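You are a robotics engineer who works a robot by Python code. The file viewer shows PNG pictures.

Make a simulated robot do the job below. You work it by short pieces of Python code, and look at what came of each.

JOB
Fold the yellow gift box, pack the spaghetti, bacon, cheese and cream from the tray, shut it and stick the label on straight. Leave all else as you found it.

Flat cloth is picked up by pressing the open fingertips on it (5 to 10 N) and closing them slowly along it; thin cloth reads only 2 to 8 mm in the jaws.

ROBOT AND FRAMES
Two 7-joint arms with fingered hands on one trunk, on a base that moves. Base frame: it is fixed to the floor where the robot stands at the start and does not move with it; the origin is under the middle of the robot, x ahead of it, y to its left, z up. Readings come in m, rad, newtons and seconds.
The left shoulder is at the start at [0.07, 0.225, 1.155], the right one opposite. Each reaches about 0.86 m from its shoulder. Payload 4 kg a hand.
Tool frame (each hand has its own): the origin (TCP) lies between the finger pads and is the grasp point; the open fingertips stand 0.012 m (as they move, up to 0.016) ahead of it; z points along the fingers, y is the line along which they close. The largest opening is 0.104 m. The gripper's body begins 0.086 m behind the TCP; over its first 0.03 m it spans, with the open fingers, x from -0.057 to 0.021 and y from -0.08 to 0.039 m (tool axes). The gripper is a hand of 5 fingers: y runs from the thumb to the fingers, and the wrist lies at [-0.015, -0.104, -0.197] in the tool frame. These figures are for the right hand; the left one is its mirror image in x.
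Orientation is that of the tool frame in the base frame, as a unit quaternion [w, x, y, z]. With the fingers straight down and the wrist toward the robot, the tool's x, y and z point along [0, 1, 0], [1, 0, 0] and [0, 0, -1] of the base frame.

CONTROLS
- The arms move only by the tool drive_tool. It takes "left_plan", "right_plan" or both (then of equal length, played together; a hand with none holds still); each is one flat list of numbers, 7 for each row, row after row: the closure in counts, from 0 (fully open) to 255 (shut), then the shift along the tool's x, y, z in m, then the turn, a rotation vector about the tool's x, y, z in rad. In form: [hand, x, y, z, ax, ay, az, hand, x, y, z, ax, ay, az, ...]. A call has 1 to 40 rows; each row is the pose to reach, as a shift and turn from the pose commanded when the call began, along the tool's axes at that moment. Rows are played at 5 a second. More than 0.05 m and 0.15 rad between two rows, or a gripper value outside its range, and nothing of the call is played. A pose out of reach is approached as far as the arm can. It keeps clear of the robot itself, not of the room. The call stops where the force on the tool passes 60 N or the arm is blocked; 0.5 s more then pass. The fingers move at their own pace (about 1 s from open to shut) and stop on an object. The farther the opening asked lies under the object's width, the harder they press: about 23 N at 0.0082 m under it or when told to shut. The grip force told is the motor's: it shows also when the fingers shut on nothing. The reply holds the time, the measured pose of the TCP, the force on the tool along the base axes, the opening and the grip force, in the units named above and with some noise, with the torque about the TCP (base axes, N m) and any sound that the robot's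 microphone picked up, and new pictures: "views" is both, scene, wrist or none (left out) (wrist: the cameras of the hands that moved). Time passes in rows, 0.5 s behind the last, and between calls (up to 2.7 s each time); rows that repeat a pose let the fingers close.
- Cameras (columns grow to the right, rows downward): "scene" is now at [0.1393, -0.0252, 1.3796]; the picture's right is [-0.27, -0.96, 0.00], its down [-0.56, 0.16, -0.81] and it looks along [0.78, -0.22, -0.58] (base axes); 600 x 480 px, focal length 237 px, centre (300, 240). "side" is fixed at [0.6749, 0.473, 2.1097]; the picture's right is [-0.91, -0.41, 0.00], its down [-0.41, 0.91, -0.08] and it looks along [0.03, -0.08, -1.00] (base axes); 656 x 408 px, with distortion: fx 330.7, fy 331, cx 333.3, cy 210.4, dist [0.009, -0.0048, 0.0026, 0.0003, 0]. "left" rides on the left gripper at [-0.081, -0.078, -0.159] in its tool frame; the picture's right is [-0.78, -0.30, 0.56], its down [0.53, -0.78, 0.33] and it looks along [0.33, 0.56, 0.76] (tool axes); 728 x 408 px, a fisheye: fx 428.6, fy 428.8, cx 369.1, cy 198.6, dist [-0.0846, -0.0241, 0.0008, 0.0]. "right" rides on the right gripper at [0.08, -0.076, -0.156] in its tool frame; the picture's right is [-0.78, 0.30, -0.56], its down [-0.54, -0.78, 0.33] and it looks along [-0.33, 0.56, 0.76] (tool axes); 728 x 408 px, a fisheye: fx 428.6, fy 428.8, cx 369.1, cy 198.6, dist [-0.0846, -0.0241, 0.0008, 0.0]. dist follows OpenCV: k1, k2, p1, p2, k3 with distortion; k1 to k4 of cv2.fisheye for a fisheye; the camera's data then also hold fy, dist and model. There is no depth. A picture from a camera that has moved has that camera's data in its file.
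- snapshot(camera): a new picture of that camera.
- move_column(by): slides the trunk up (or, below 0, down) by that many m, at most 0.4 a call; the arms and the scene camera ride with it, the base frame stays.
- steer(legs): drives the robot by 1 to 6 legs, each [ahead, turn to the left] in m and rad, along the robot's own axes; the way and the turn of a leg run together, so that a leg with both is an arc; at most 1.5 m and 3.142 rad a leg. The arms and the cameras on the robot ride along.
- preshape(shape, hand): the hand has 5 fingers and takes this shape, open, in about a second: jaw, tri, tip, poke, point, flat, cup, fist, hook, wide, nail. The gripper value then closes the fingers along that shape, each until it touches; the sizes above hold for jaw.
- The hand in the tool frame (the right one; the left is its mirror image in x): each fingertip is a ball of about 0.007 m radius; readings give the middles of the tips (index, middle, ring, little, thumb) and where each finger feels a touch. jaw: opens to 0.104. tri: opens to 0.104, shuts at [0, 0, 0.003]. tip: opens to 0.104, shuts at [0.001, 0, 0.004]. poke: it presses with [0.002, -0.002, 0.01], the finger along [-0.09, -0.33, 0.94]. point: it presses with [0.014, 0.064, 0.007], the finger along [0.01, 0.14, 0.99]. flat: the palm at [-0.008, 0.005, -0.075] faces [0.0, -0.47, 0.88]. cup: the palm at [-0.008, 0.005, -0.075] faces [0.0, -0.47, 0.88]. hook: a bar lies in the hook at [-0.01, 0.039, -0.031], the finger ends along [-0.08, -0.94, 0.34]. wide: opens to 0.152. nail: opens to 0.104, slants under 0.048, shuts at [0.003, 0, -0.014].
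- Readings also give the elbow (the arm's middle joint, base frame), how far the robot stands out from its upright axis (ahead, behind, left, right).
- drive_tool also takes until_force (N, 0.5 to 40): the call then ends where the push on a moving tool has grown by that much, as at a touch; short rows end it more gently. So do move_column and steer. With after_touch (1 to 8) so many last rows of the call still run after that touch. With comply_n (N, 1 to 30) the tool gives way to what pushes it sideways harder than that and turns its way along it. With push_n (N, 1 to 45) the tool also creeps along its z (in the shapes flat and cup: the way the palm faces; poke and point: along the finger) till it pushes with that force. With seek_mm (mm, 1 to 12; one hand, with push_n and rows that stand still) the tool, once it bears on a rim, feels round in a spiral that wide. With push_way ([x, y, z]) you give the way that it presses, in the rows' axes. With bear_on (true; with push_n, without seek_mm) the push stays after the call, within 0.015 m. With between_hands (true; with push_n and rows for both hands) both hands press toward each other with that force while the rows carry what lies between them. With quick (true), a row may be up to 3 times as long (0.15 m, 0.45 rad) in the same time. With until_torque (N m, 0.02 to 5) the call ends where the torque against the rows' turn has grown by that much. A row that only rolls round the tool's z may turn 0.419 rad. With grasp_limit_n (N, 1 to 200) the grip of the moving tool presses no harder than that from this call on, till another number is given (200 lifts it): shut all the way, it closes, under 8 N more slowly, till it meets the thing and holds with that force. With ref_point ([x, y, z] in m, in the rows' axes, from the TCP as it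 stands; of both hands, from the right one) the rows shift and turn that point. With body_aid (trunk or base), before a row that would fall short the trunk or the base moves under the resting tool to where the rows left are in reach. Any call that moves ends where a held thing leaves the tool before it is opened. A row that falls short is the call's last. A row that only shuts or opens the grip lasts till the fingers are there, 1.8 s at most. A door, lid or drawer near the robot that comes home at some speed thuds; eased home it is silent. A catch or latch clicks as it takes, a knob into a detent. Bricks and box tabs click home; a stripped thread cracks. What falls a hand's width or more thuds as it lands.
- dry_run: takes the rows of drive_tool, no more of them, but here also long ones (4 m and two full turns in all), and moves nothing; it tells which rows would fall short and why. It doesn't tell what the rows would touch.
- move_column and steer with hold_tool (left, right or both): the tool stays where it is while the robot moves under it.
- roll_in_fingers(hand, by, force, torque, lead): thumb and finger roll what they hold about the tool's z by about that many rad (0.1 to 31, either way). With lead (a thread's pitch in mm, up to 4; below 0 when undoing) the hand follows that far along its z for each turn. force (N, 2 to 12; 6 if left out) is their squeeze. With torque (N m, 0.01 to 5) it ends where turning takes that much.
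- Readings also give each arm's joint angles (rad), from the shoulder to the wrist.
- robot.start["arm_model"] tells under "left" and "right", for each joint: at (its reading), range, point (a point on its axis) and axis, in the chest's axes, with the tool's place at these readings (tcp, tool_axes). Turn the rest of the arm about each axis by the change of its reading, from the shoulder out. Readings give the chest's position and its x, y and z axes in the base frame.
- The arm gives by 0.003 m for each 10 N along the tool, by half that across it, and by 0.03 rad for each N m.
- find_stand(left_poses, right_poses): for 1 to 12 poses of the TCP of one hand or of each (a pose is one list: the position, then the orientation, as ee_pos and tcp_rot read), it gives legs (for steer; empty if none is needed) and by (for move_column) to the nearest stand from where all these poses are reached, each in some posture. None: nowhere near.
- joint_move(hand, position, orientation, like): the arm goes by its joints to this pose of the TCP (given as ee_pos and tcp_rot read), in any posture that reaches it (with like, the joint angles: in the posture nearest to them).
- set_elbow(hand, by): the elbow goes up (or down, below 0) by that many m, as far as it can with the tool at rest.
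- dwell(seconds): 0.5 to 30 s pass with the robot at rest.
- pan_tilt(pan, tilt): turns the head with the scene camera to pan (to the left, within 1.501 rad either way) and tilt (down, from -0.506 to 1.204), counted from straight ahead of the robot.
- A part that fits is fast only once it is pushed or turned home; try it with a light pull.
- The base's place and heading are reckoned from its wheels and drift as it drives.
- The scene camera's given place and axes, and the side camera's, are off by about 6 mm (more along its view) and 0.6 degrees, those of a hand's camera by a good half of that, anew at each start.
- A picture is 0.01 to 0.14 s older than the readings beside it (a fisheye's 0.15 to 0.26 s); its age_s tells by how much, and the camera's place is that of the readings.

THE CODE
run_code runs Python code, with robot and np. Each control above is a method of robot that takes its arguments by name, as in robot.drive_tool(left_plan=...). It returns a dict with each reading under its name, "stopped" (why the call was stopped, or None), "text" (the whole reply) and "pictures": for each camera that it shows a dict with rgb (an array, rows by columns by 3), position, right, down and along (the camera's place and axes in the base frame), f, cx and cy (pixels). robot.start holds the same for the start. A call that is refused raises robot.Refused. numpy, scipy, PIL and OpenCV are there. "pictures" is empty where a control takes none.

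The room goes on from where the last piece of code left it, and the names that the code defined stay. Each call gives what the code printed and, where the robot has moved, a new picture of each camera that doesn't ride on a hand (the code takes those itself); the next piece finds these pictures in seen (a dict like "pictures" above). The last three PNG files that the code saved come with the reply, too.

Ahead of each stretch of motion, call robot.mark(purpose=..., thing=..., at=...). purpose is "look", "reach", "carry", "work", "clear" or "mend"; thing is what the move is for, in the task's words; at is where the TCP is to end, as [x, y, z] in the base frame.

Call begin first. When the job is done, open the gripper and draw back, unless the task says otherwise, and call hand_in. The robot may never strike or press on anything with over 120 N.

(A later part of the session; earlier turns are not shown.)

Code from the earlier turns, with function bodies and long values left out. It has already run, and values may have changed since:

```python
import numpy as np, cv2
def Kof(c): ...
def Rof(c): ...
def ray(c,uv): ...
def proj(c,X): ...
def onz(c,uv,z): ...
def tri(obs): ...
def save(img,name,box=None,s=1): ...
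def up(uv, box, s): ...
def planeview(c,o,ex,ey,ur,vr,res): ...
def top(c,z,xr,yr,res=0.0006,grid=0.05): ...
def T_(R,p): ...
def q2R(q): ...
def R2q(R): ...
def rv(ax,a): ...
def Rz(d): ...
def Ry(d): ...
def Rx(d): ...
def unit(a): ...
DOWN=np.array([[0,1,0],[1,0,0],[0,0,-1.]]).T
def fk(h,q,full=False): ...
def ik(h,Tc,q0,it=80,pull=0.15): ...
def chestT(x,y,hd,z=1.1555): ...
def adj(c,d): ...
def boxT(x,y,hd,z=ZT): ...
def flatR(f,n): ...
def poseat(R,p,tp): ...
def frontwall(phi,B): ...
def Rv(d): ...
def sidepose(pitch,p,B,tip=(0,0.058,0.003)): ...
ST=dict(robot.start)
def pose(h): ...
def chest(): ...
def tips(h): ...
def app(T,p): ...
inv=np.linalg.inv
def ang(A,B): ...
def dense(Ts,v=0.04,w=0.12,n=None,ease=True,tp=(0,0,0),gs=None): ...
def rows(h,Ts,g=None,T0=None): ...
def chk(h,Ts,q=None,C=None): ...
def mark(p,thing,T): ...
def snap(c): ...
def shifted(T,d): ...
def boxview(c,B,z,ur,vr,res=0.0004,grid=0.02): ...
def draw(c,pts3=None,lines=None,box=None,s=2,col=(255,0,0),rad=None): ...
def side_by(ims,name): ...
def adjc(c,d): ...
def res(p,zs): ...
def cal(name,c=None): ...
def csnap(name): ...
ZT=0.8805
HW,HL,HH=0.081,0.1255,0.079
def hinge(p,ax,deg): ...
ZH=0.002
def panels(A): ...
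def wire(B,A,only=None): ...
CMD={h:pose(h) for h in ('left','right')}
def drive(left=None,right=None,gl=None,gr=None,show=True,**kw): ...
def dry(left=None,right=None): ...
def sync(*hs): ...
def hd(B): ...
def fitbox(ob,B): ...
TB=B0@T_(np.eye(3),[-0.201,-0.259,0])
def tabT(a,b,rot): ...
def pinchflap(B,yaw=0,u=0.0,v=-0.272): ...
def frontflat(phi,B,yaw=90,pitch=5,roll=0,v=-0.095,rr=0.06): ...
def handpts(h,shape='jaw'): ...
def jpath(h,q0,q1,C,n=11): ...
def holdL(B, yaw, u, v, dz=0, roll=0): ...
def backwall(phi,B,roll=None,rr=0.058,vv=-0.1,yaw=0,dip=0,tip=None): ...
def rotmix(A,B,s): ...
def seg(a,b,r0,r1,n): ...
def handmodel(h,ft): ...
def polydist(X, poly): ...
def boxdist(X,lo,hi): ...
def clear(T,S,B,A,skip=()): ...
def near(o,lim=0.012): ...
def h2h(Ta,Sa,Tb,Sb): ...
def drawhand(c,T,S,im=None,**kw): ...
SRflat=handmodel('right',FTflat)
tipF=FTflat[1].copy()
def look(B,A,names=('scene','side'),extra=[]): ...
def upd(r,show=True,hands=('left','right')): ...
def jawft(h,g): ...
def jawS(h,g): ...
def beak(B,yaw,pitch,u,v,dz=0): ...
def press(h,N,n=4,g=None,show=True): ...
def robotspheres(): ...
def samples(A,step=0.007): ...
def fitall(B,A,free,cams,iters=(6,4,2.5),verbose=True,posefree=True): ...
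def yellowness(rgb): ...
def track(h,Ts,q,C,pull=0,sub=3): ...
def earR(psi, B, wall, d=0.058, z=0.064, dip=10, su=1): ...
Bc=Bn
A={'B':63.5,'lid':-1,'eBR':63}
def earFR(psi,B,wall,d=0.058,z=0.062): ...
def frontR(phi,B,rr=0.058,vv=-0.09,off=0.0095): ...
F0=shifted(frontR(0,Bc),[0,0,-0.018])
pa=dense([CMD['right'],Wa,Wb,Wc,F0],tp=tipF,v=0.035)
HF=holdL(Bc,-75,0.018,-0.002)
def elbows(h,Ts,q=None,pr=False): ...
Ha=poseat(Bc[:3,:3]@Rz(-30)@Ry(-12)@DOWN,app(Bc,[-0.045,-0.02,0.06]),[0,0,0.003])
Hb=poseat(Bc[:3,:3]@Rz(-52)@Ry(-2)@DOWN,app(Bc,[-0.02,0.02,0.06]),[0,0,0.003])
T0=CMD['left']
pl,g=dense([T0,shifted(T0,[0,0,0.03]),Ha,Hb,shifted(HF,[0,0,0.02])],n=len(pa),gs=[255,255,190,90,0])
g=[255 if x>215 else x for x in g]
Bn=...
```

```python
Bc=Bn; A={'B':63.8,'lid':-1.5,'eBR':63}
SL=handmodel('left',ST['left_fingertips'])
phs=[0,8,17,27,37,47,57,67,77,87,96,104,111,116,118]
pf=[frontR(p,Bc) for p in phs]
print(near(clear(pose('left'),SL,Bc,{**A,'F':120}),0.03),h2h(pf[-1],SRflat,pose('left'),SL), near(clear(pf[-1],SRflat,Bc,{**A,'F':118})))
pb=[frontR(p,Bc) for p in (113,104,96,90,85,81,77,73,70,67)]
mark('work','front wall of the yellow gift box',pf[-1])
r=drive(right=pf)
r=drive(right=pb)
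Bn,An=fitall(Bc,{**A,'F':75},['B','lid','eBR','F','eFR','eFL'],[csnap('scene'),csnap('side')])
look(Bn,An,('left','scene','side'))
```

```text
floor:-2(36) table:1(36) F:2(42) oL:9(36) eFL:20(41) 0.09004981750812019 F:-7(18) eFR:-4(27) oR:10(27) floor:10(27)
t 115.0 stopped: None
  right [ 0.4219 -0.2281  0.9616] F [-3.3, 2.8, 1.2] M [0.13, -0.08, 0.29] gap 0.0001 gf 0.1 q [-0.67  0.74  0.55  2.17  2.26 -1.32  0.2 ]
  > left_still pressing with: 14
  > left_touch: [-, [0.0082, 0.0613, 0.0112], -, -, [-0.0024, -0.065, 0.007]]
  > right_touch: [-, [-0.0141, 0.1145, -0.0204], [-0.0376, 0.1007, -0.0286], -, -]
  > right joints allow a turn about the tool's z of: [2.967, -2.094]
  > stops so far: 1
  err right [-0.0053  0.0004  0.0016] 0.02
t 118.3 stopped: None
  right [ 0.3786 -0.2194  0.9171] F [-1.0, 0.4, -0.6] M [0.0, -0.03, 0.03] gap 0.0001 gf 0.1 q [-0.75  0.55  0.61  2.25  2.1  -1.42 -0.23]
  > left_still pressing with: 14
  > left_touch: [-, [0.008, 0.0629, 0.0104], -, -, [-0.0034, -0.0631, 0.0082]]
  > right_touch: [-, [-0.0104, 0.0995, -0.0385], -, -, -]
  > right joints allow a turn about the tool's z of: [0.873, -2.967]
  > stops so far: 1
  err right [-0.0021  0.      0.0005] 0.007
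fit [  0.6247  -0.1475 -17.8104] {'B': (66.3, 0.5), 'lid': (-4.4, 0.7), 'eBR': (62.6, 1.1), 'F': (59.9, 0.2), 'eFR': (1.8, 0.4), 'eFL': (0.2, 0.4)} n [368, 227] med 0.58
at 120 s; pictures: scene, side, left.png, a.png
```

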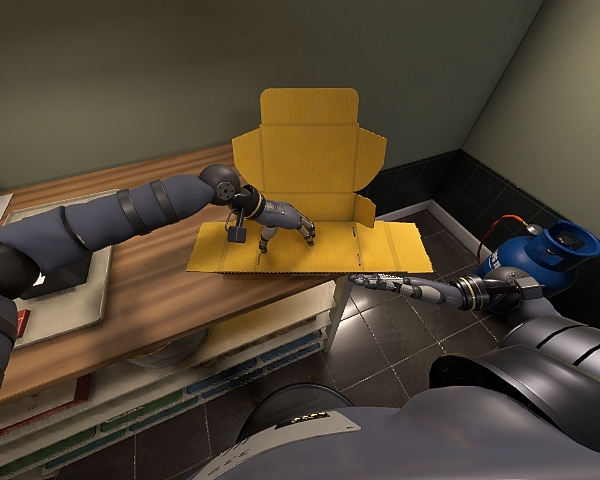

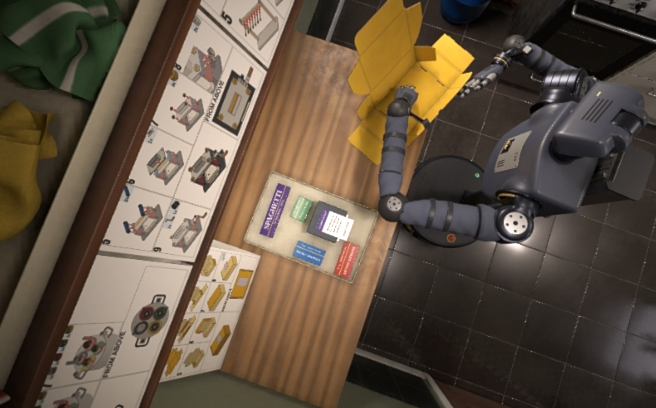

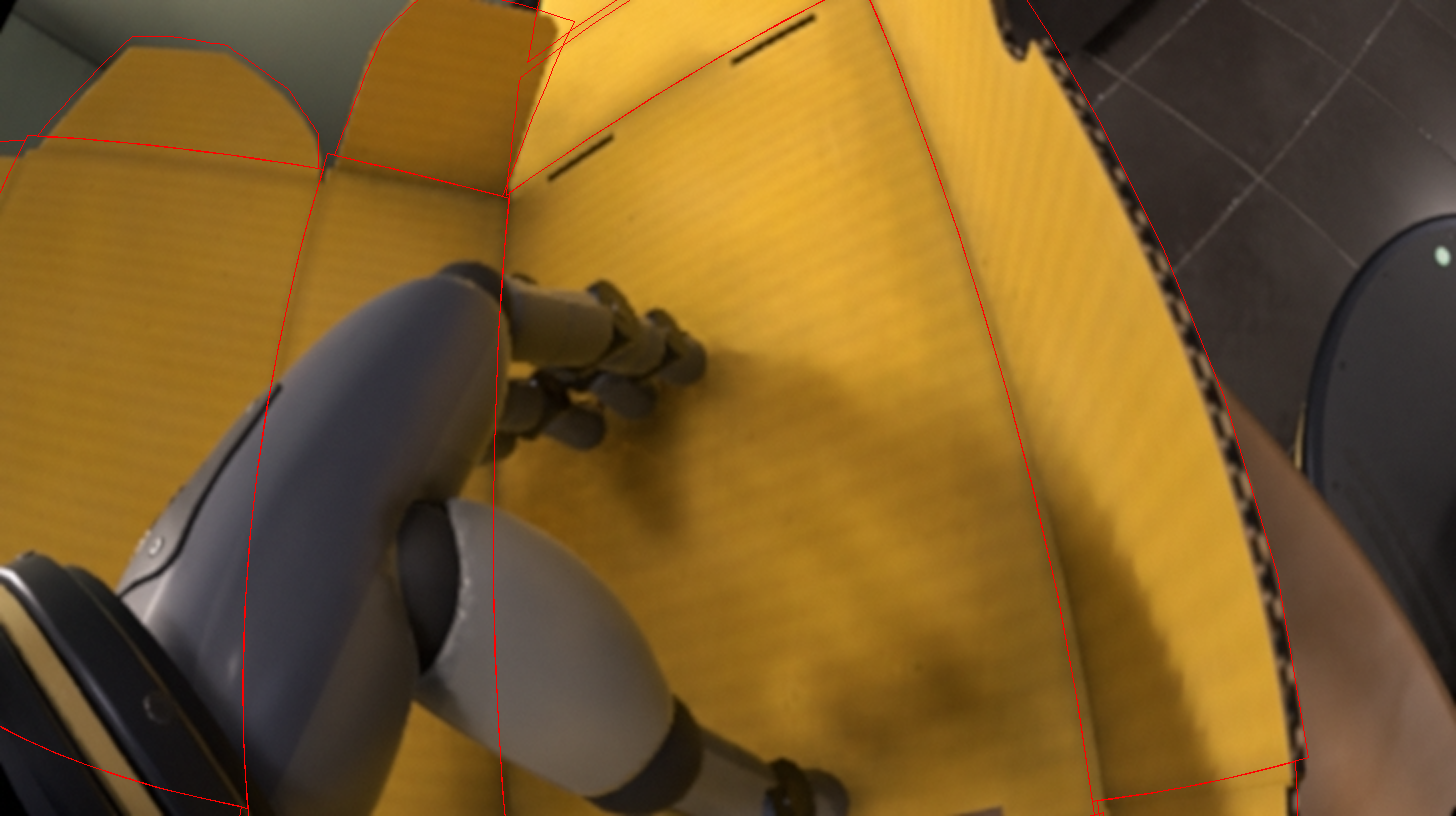

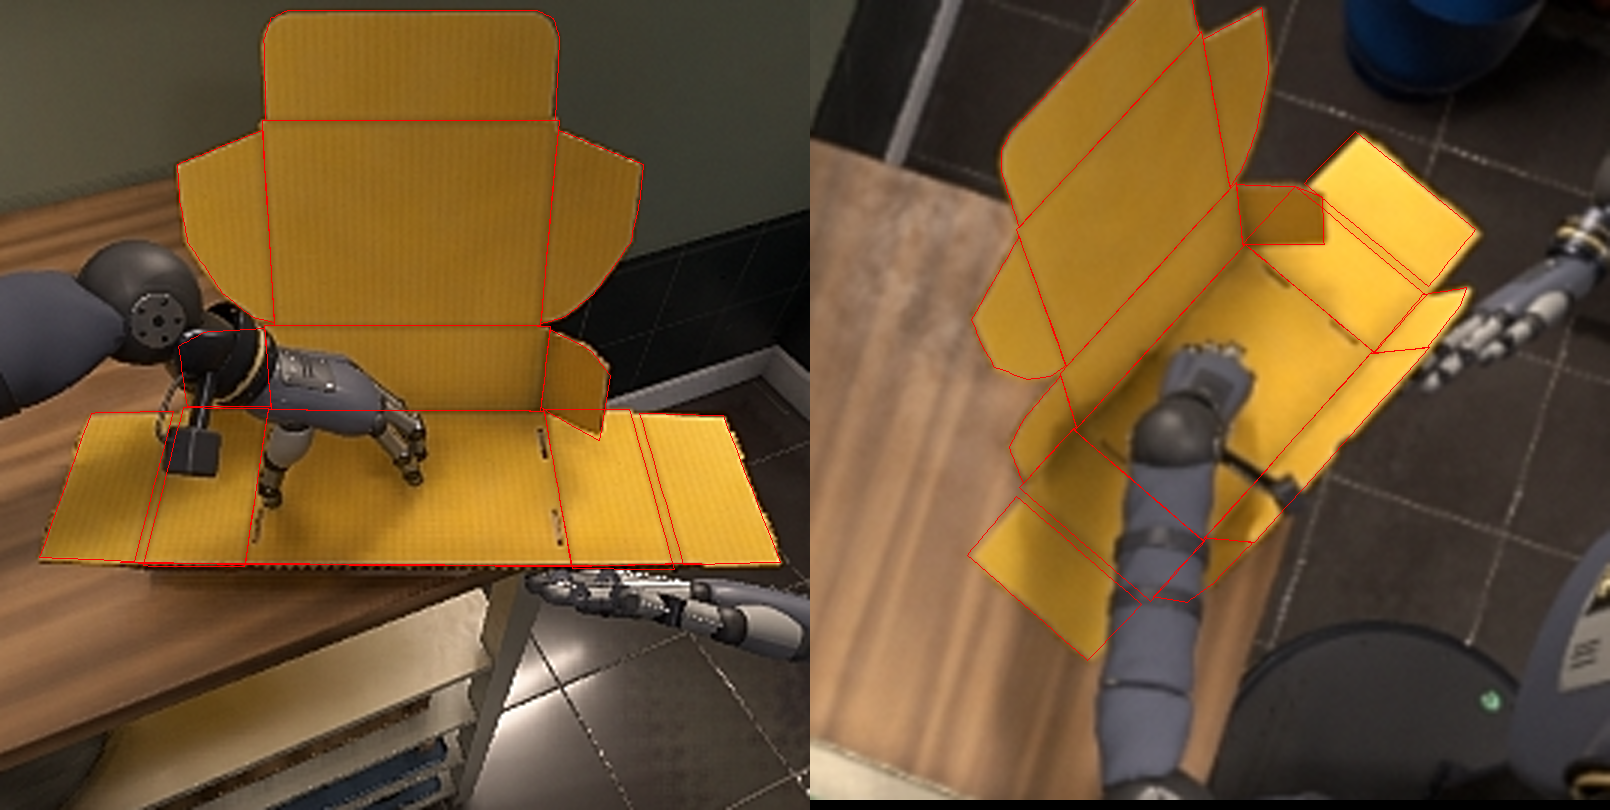

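```python
def hm(B,p,F,M,u,sgn):
    h=app(B,[u,0,ZH]); return sgn*B[:3,1]@(np.cross(np.array(p)-h,F)+np.array(M))
Bo=boxT(0.619,-0.1425,-19.5,ZT)
for nme,p,F,M in [('B56',[0.6279,-0.3321,0.9775],[3.2,-0.3,-3.4],[-0.17,0.22,-0.11]),('B116',[0.5548,-0.3075,0.9197],[2.4,-0.8,0.8],[0.04,0.03,-0.17]),
 ('B88',[0.5832,-0.3177,0.9608],[1.2,-0.3,0.6],[-0.01,-0.13,-0.06]),('B125',[0.5488,-0.307,0.9064],[3.8,-2.1,0.3],[0.02,0.04,-0.23]),('B84',[0.5908,-0.3211,0.9657],[1.7,-2.2,-0.1],[-0.08,-0.16,-0.18]),
 ('B141',[0.5449,-0.3079,0.8768],[5.5,0.1,6.6],[0.27,-0.01,-0.28]),('B84b',[0.5927,-0.3251,0.9623],[1.6,-0.3,0.6],[-0.03,0.05,-0.07])]:
    print(nme,round(hm(Bo,p,F,M,HW,1),3))
for nme,p,F,M in [('F110',[0.4219,-0.2281,0.9616],[-3.3,2.8,1.2],[0.13,-0.08,0.29]),('F62',[0.3786,-0.2194,0.9171],[-1.0,0.4,-0.6],[0.0,-0.03,0.03])]:
    print(nme,round(hm(Bn,p,F,M,-HW,-1),3))
r=upd(robot.dwell(seconds=2)); print(hm(Bn,ST['right_ee_pos'],ST['right_mean force'] if 'right_mean force' in ST else ST['right_ft_force'],ST['right_torque'],-HW,-1))
```

```text
B56 0.415
B116 0.205
B88 0.004
B125 0.174
B84 0.012
B141 0.683
B84b 0.192
F110 0.248
F62 0.144
t 124.1 stopped: None
  left [ 0.6308 -0.0941  0.8931] F [1.0, -2.2, 14.4] M [-0.3, -0.06, 0.07] gap 0.0922 gf 0.1 q [ 1.43  0.3  -1.59  1.59  1.72 -0.89 -0.47]
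  right [ 0.3785 -0.2191  0.9169] F [-1.7, 1.2, -1.5] M [-0.04, 0.07, 0.12] gap 0.0001 gf 0.1 q [-0.75  0.55  0.61  2.25  2.1  -1.42 -0.23]
  > left_mean force: [1.41, -1.69, 13.78]
  > left_still pressing with: 14
  > left_touch: [-, [0.0084, 0.0617, 0.0124], -, -, [-0.0023, -0.0631, 0.0077]]
  > right_mean force: [-0.73, 0.41, -0.28]
  > right_touch: [-, [-0.0111, 0.1041, -0.0451], -, -, -]
  > stops so far: 1
0.010619098010660756
at 124 s; pictures: scene, side
```

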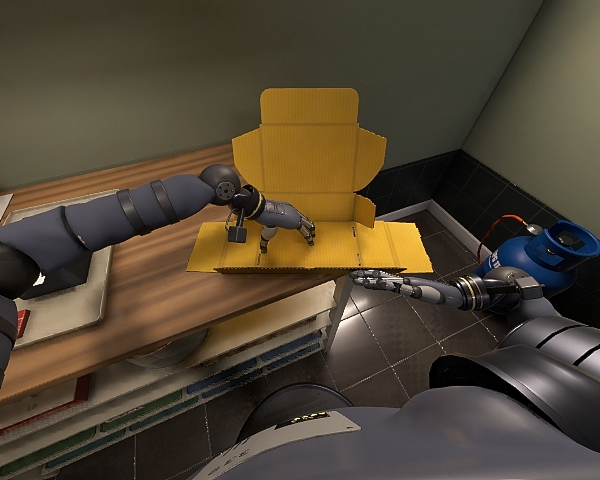

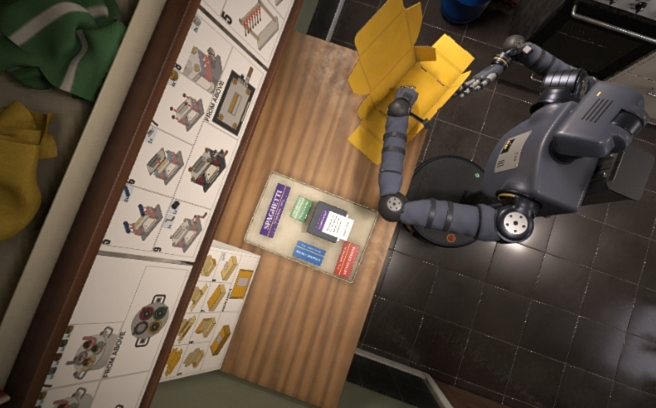

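```python
print(ST['right_fingertips'])
Bn,An=fitall(Bn,{**A,'F':68},['B','lid','eBR','F','eFR','eFL'],[csnap('scene'),csnap('side')]); Bc=Bn
Te=frontR(48,Bc,rr=0.06,vv=-0.176,off=0.016)
pth=dense([CMD['right'],frontR(56,Bc,vv=-0.115,off=0.014),Te],v=0.016,tp=tipF)
mark('reach','front right ear of the yellow gift box',Te)
r=drive(right=pth)
Bn,An=fitall(Bc,{**A,'F':58},['B','lid','eBR','F','eFR','eFL'],[csnap('scene'),csnap('side')])
look(Bn,An,('left','scene','side'))
```

```text
[[0.0118, 0.0948, -0.0207], [-0.0108, 0.1086, -0.0263], [-0.0328, 0.0981, -0.0232], [-0.0552, 0.0727, -0.0328], [0.0408, 0.0561, -0.0471]]
fit [  0.6254  -0.1478 -17.7442] {'B': (67.5, 0.5), 'lid': (-6.0, 0.7), 'eBR': (61.8, 1.2), 'F': (60.2, 0.2), 'eFR': (1.1, 0.4), 'eFL': (0.6, 0.6)} n [331, 222] med 0.8
t 128.4 stopped: None
  right [ 0.3502 -0.3117  0.8784] F [0.0, 0.5, -0.3] M [0.01, 0.01, 0.02] gap 0.0001 gf 0.1 q [-0.78  0.53  0.79  2.    2.17 -1.68 -0.66]
  > left_still pressing with: 14
  > left_touch: [-, [0.0075, 0.0618, 0.0116], -, -, [-0.003, -0.063, 0.0079]]
  > right joints allow a turn about the tool's z of: [4.363, -2.269]
  > stops so far: 1
  err right [-0.0014  0.0002 -0.001 ] 0.005
fit [  0.6219  -0.1468 -17.6676] {'B': (63.6, 0.5), 'lid': (-1.5, 0.7), 'eBR': (63.0, 1.0), 'F': (51.8, 0.2), 'eFR': (1.4, 0.4), 'eFL': (0.8, 0.9)} n [245, 229] med 0.5
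at 130 s; pictures: scene, side, left.png, a.png
```

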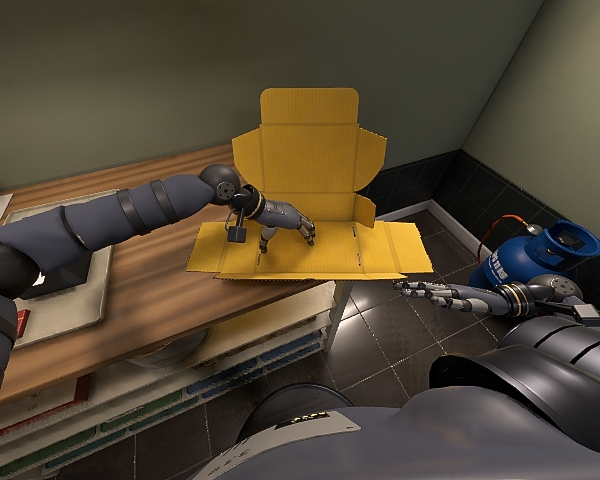

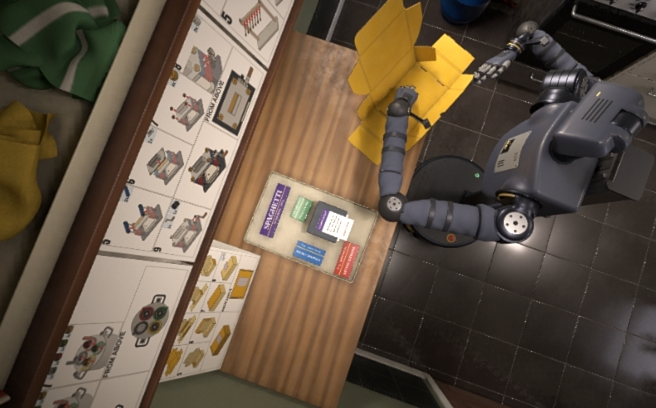

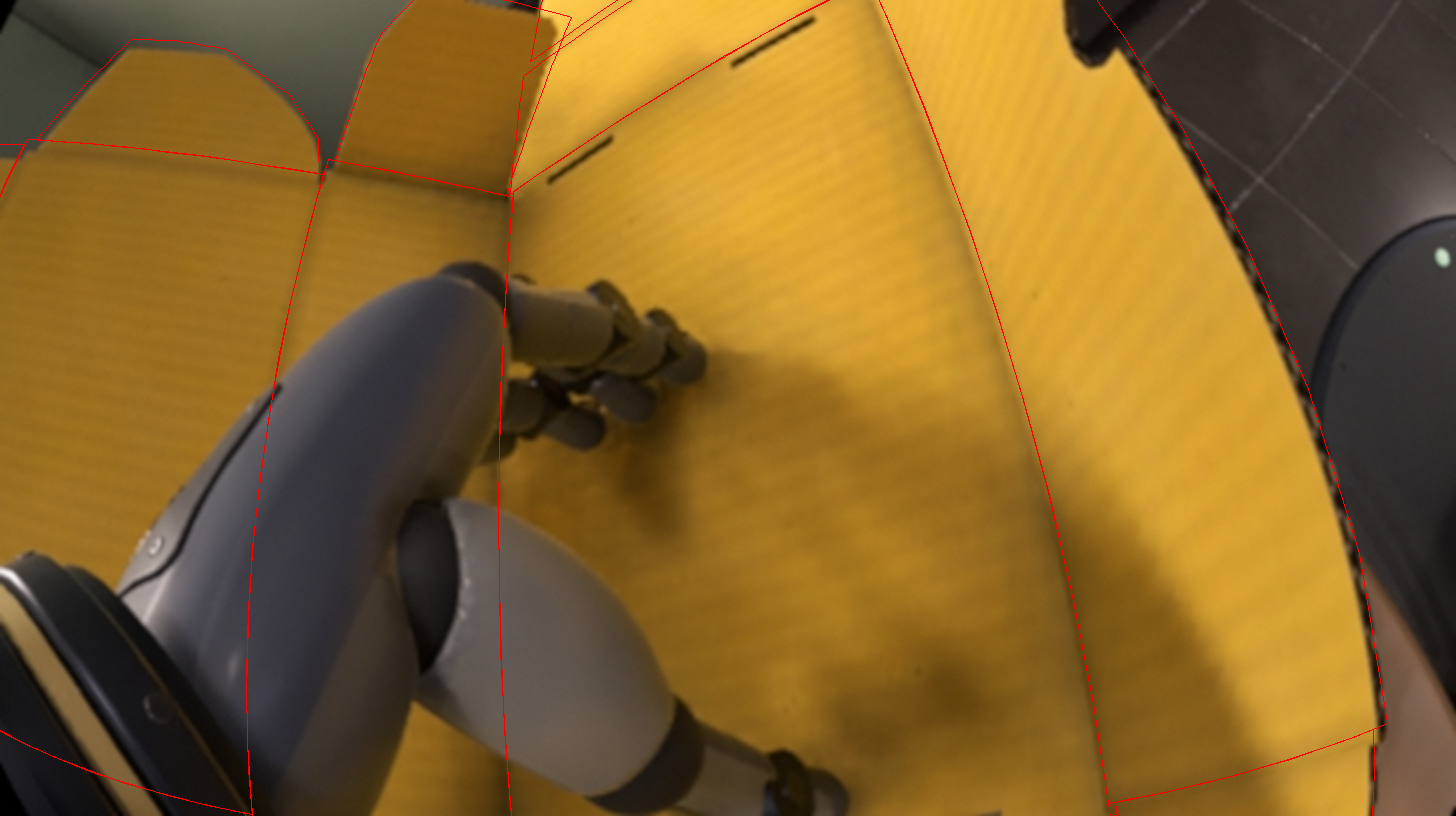

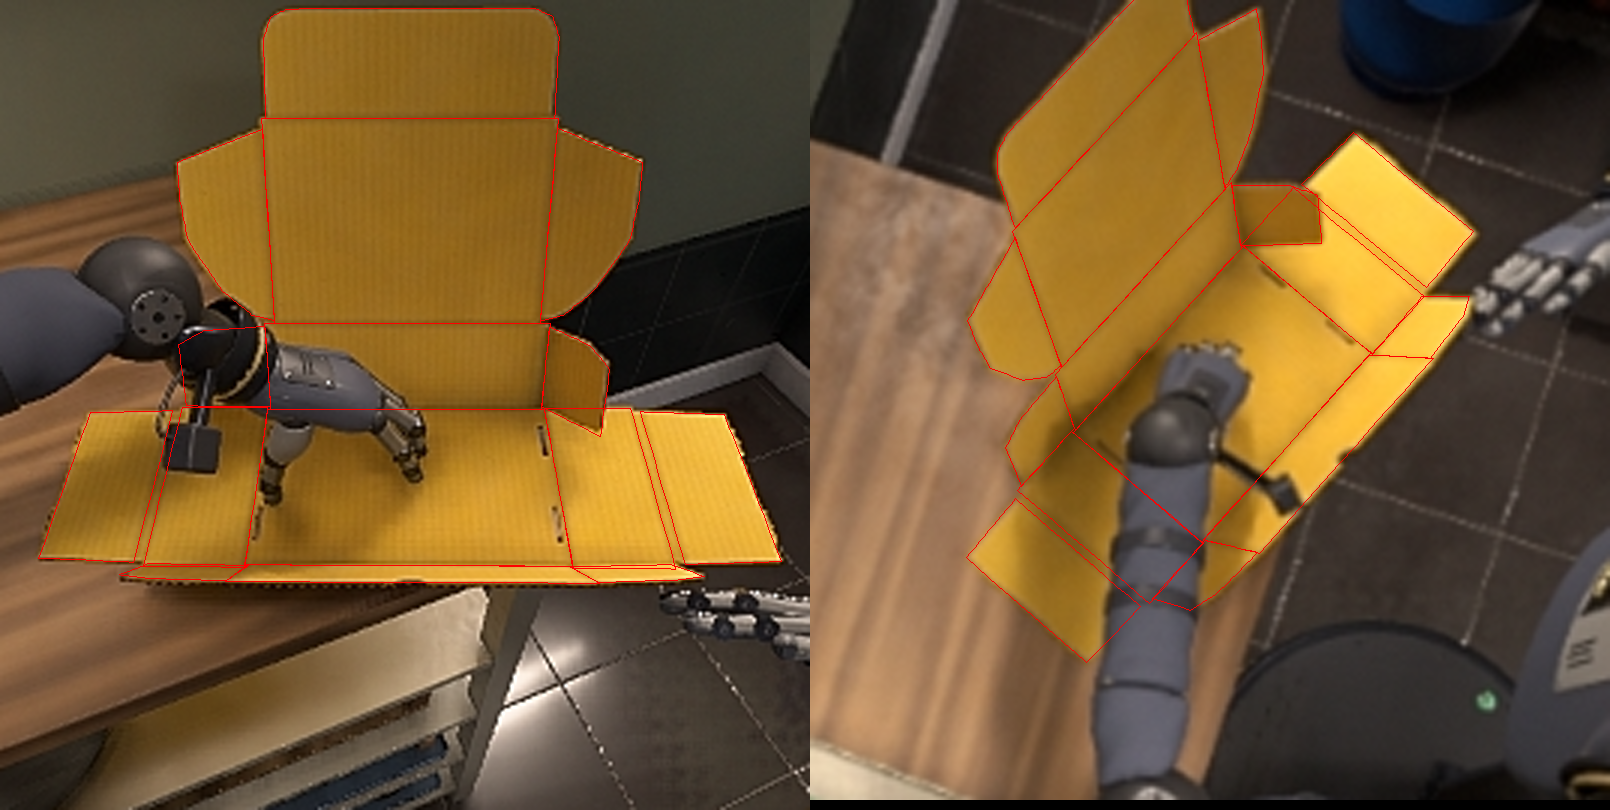

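```python
Bc=Bn; A={'B':63.6,'lid':-1.5,'eBR':63,'F':52}
def frontR2(phi,B,rr=0.06,vv=-0.05,off=0.009,tilt=0.27):
    a=np.radians(phi); r=np.array([-np.cos(a),0,np.sin(a)]); n=np.array([np.sin(a),0,np.cos(a)])
    f=np.array([0,0.95,0])+tilt*n-0.14*r; b=np.radians(phi-4); nh=-np.array([np.sin(b),0,np.cos(b)])
    return B@poseat(flatR(f,nh),np.array([-HW,vv,ZH])+rr*r-off*n,tipF)
HF=holdL(Bc,-90,0.037,-0.006)
for p in (52,90,120,135,145):
    T=frontR2(p,Bc); print(p,near(clear(T,SRflat,Bc,{**A,'F':p})),'|',near(clear(HF,jawS('left',0),Bc,{**A,'F':p},skip=('floor','table','oL')),0.03),h2h(T,SRflat,HF,jawS('left',0)).round(3))
sync('left'); T0=CMD['left']
pa=dense([CMD['right'],frontR2(48,Bc,vv=-0.11,off=0.022),frontR2(50,Bc,off=0.014)],tp=tipF,n=7)
pl=dense([T0,shifted(T0,[0,0,0.022]),shifted(HF,[0,0,0.024]),shifted(HF,[0,0,0.012])],n=7)
print(max(ang(a,b) for a,b in zip([T0]+pl,pl)))
phs=[56,65,74,83,92,101,110,118,126,133,139,144,146]
pf=[frontR2(p,Bc) for p in phs]
elbows('left',pl); elbows('right',pa+pf); dry(right=pa+pf)
```

```text
52 F:-3(13) eFR:-2(53) | table:4(9) B:16(27) 0.128
90 F:-3(13) eFR:-2(53) | table:4(9) B:16(27) 0.103
120 F:-3(13) eFR:-2(53) | table:4(9) B:16(27) 0.076
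135 F:-3(13) eFR:-2(53) | table:4(9) B:16(27) 0.06
145 F:-3(13) eFR:-2(53) | table:4(9) B:16(27) F:24(4) 0.052
0.062428218814971174
left elbow end [0.556 0.263 1.105] forearm-table [171, 179, 176, 173, 171, 168, 164] q [ 1.41  0.17 -1.5   1.3   1.9  -1.12 -0.88] m 0.57
right elbow end [ 0.203 -0.483  0.951] forearm-table [274, 257, 237, 218, 196, 181, 175, 173, 171, 169, 167, 165, 162, 160, 158, 155, 154, 152, 151, 150] q [-0.24  0.89  0.14  1.89  2.49 -1.34  0.98] m 0.37
dry: every row is in reach
right fingertips at the last pose, as now bent (base frame): [[0.582, -0.194, 0.943], [0.57, -0.183, 0.922], [0.55, -0.19, 0.911], [0.523, -0.209, 0.909], [0.593, -0.238, 0.97]]
at 132 s; pictures: scene, side
```

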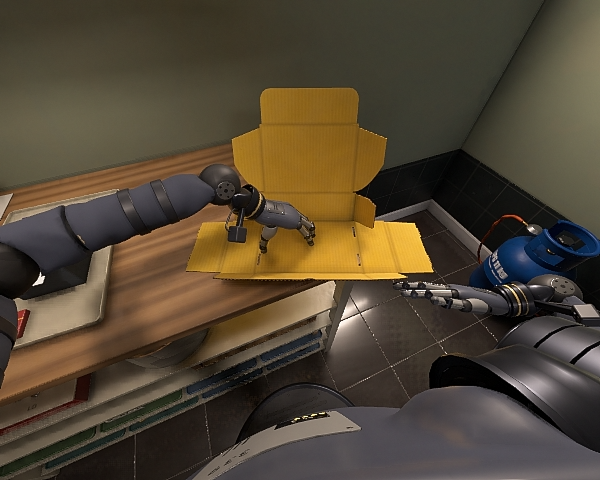

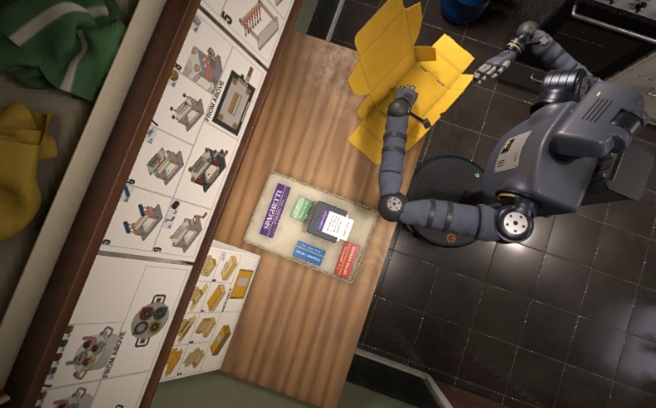

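```python
mark('reach','front wall of the yellow gift box',pa[-1])
r=drive(left=pl,right=pa,show=False); print(r['stopped']); sync('left')
pl2=dense([CMD['left'],shifted(HF,[0,0,0.001])],v=0.006,ease=False); pl2+=[pl2[-1]]*3
r=drive(left=pl2,push_n=20,bear_on=True)
mark('work','front wall of the yellow gift box',pf[-1])
r=drive(right=pf+[pf[-1]]*6)
print(ST['right_fingertips'])
Bn,An=fitall(Bc,{**A,'F':138},['B','lid','eBR','F','eFR','eFL'],[csnap('scene'),csnap('side')])
look(Bn,An,('left','scene','side'))
```

```text
None
t 136.0 stopped: None
  left [ 0.6633 -0.1042  0.8904] F [0.4, 4.4, 19.4] M [-0.4, 0.06, -0.07] gap 0.0925 gf 0.1 q [ 1.37  0.18 -1.49  1.29  1.89 -1.1  -0.91]
  > left_mean force: [0.33, 3.48, 16.57]
  > left_still pressing with: 20
  > left_touch: [-, [0.0091, 0.0602, 0.0101], -, -, [-0.001, -0.0637, 0.0065]]
  > right_mean force: [-0.1, 0.12, 0.1]
  > left joints allow a turn about the tool's z of: [1.047, -3.142]
  > stops so far: 1
Traceback (most recent call last):
  File "code63", line 7, in <module>
    r=drive(right=pf+[pf[-1]]*6)
Refused: row 2 steps farther than a row can; nothing moved
at 136 s; pictures: scene, side
```

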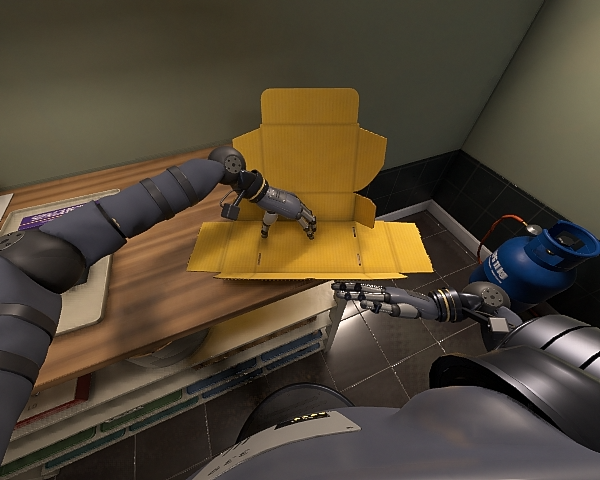

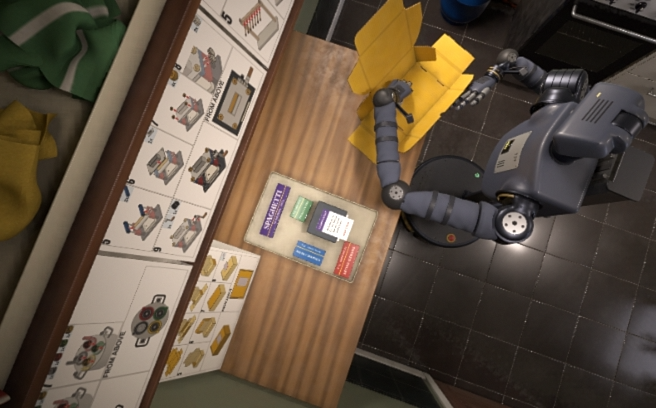

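```python
phs=[54,61,69,77,85,93,101,109,117,125,132,138,143,146]
pf=[frontR2(p,Bc) for p in phs]
r=drive(right=pf+[pf[-1]]*6)
print(ST['right_fingertips'])
Bn,An=fitall(Bc,{**A,'F':138},['B','lid','eBR','F','eFR','eFL'],[csnap('scene'),csnap('side')])
look(Bn,An,('left','scene','side'))
```

```text
t 142.6 stopped: None
  right [ 0.5122 -0.2278  1.0086] F [-8.4, 1.2, 12.3] M [0.15, 0.01, 0.08] gap 0.0001 gf 0.0 q [-0.26  0.93  0.13  1.9   2.54 -1.31  0.94]
  > left_mean force: [3.38, 0.61, 19.23]
  > left_still pressing with: 20
  > left_touch: [-, [0.0086, 0.062, 0.0113], -, -, [-0.0023, -0.0661, 0.0069]]
  > right_mean force: [-7.25, 1.13, 11.63]
  > right_touch: [-, [-0.0104, 0.0777, -0.0582], -, -, -]
  > right joints allow a turn about the tool's z of: [1.571, -2.618]
  > stops so far: 1
  err right [-0.0065  0.0021  0.0047] 0.012
[[0.0109, 0.093, -0.0212], [-0.0108, 0.1045, -0.0179], [-0.0328, 0.0981, -0.0232], [-0.0544, 0.0739, -0.0335], [0.0408, 0.0561, -0.0471]]
fit [  0.6221  -0.147  -17.6328] {'B': (63.6, 0.6), 'lid': (-1.7, 0.8), 'eBR': (63.1, 1.1), 'F': (136.1, 3.9), 'eFR': (-14.9, 2.3), 'eFL': (0.0, 12.0)} n [251, 224] med 0.82
at 145 s; pictures: scene, side, left.png, a.png
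```

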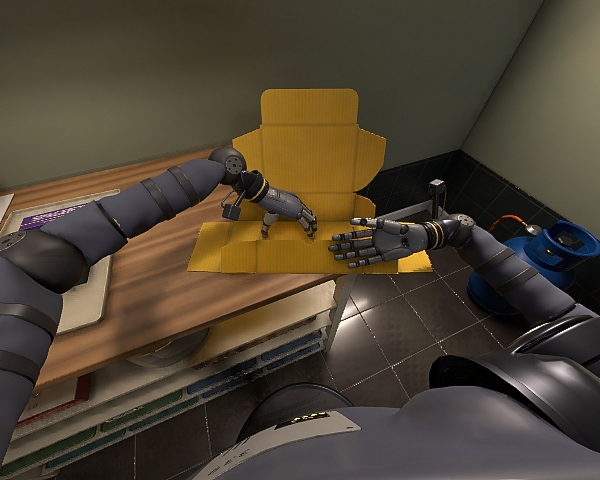

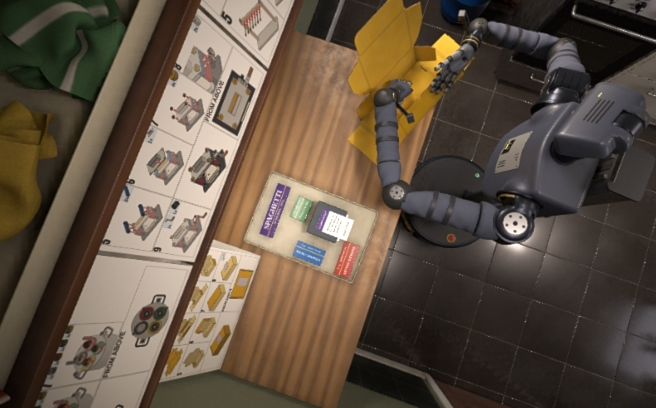

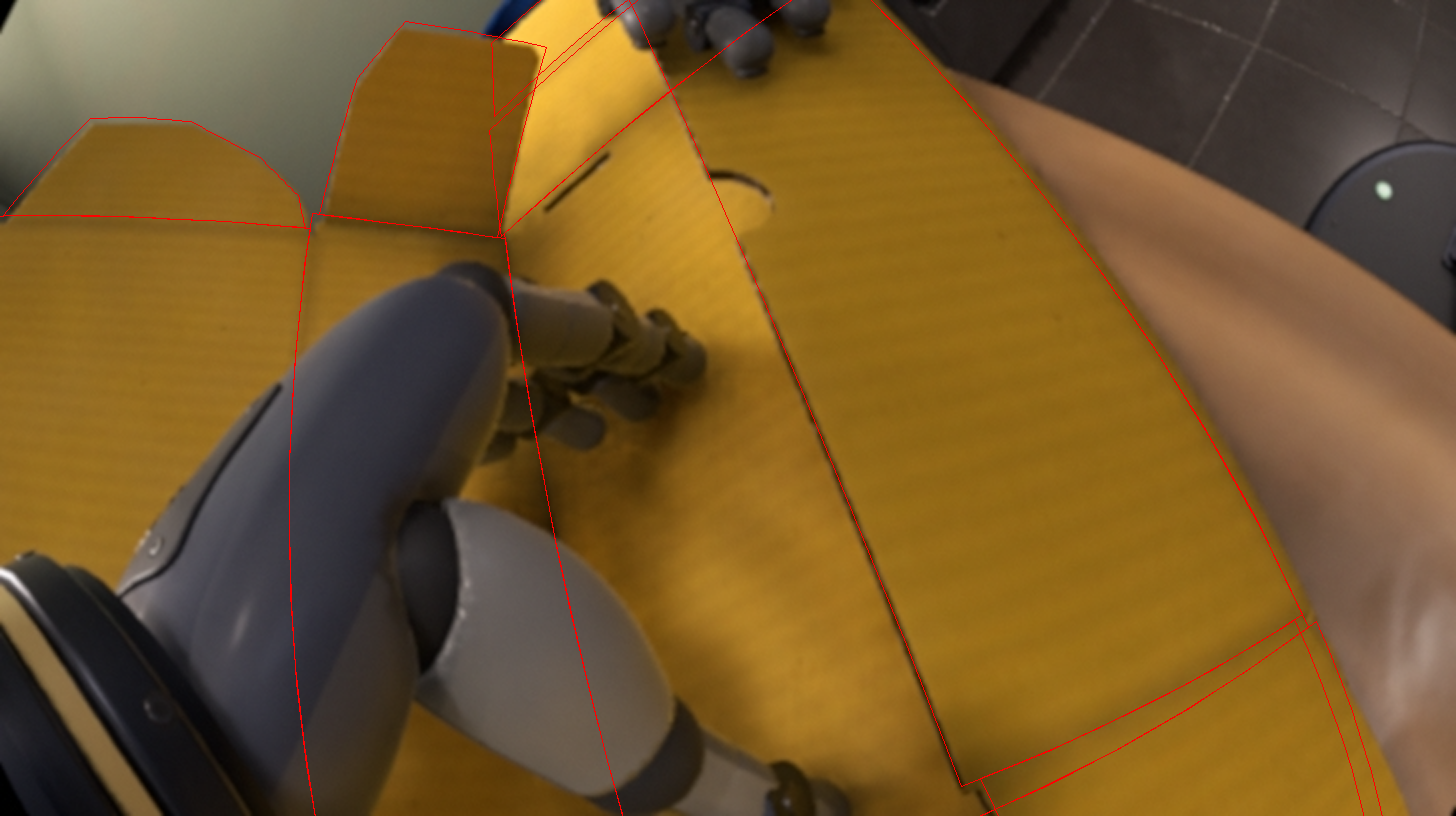

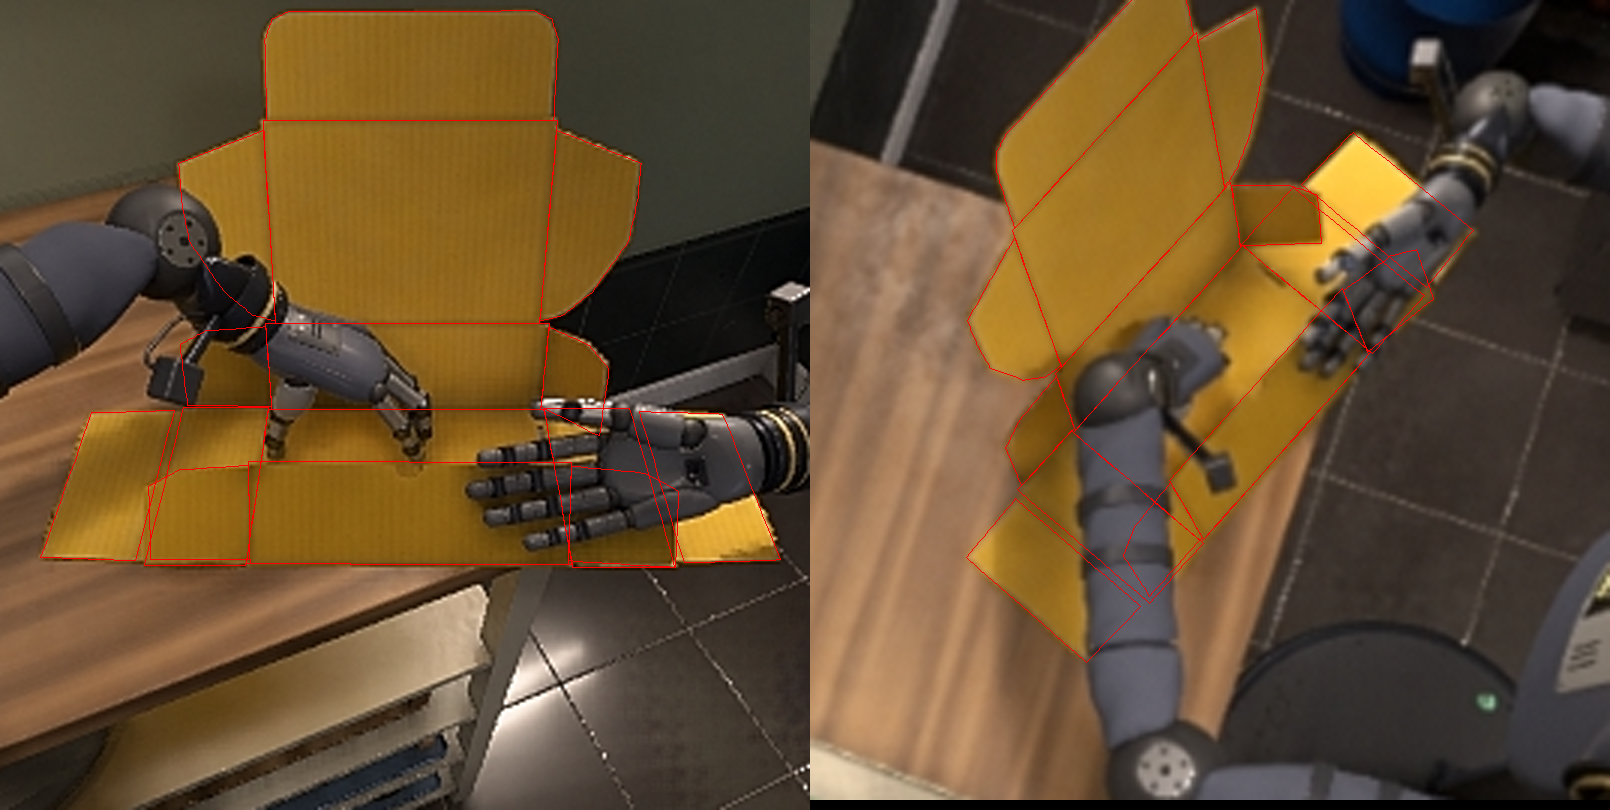

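```python
pb=[frontR2(p,Bc) for p in (141,134,126,118,110,102,95,89,84,80,76,72,68,64)]
pb+=dense([pb[-1],frontR2(58,Bc,vv=-0.075,off=0.014),frontR2(52,Bc,vv=-0.17,off=0.018,tilt=0.2)],v=0.02,w=0.06,tp=tipF)
mark('clear','front wall of the yellow gift box',pb[-1])
r=drive(right=pb)
Bn,An=fitall(Bc,{**A,'F':66},['B','lid','eBR','F','eFR','eFL'],[csnap('scene'),csnap('side'),csnap('left')],iters=(8,5,3,2))
look(Bn,An,('left','scene','side'))
```

```text
t 150.3 stopped: None
  right [ 0.352  -0.3096  0.8805] F [0.2, 0.3, 0.1] M [-0.03, 0.03, 0.01] gap 0.0001 gf 0.1 q [-0.74  0.52  0.79  2.01  2.14 -1.7  -0.66]
  > left_still pressing with: 20
  > left_touch: [-, [0.0091, 0.0624, 0.011], -, -, [-0.0032, -0.0649, 0.0075]]
  > right joints allow a turn about the tool's z of: [4.363, -2.443]
  > stops so far: 1
  err right [-0.0011 -0.0004  0.0006] 0.004
fit [  0.622   -0.1473 -17.4379] {'B': (62.4, 0.4), 'lid': (-0.0, 0.6), 'eBR': (64.1, 0.7), 'F': (77.8, 0.3), 'eFR': (-2.5, 0.8), 'eFL': (1.6, 2.7)} n [214, 234, 48] med 0.71
at 153 s; pictures: scene, side, left.png, a.png
```

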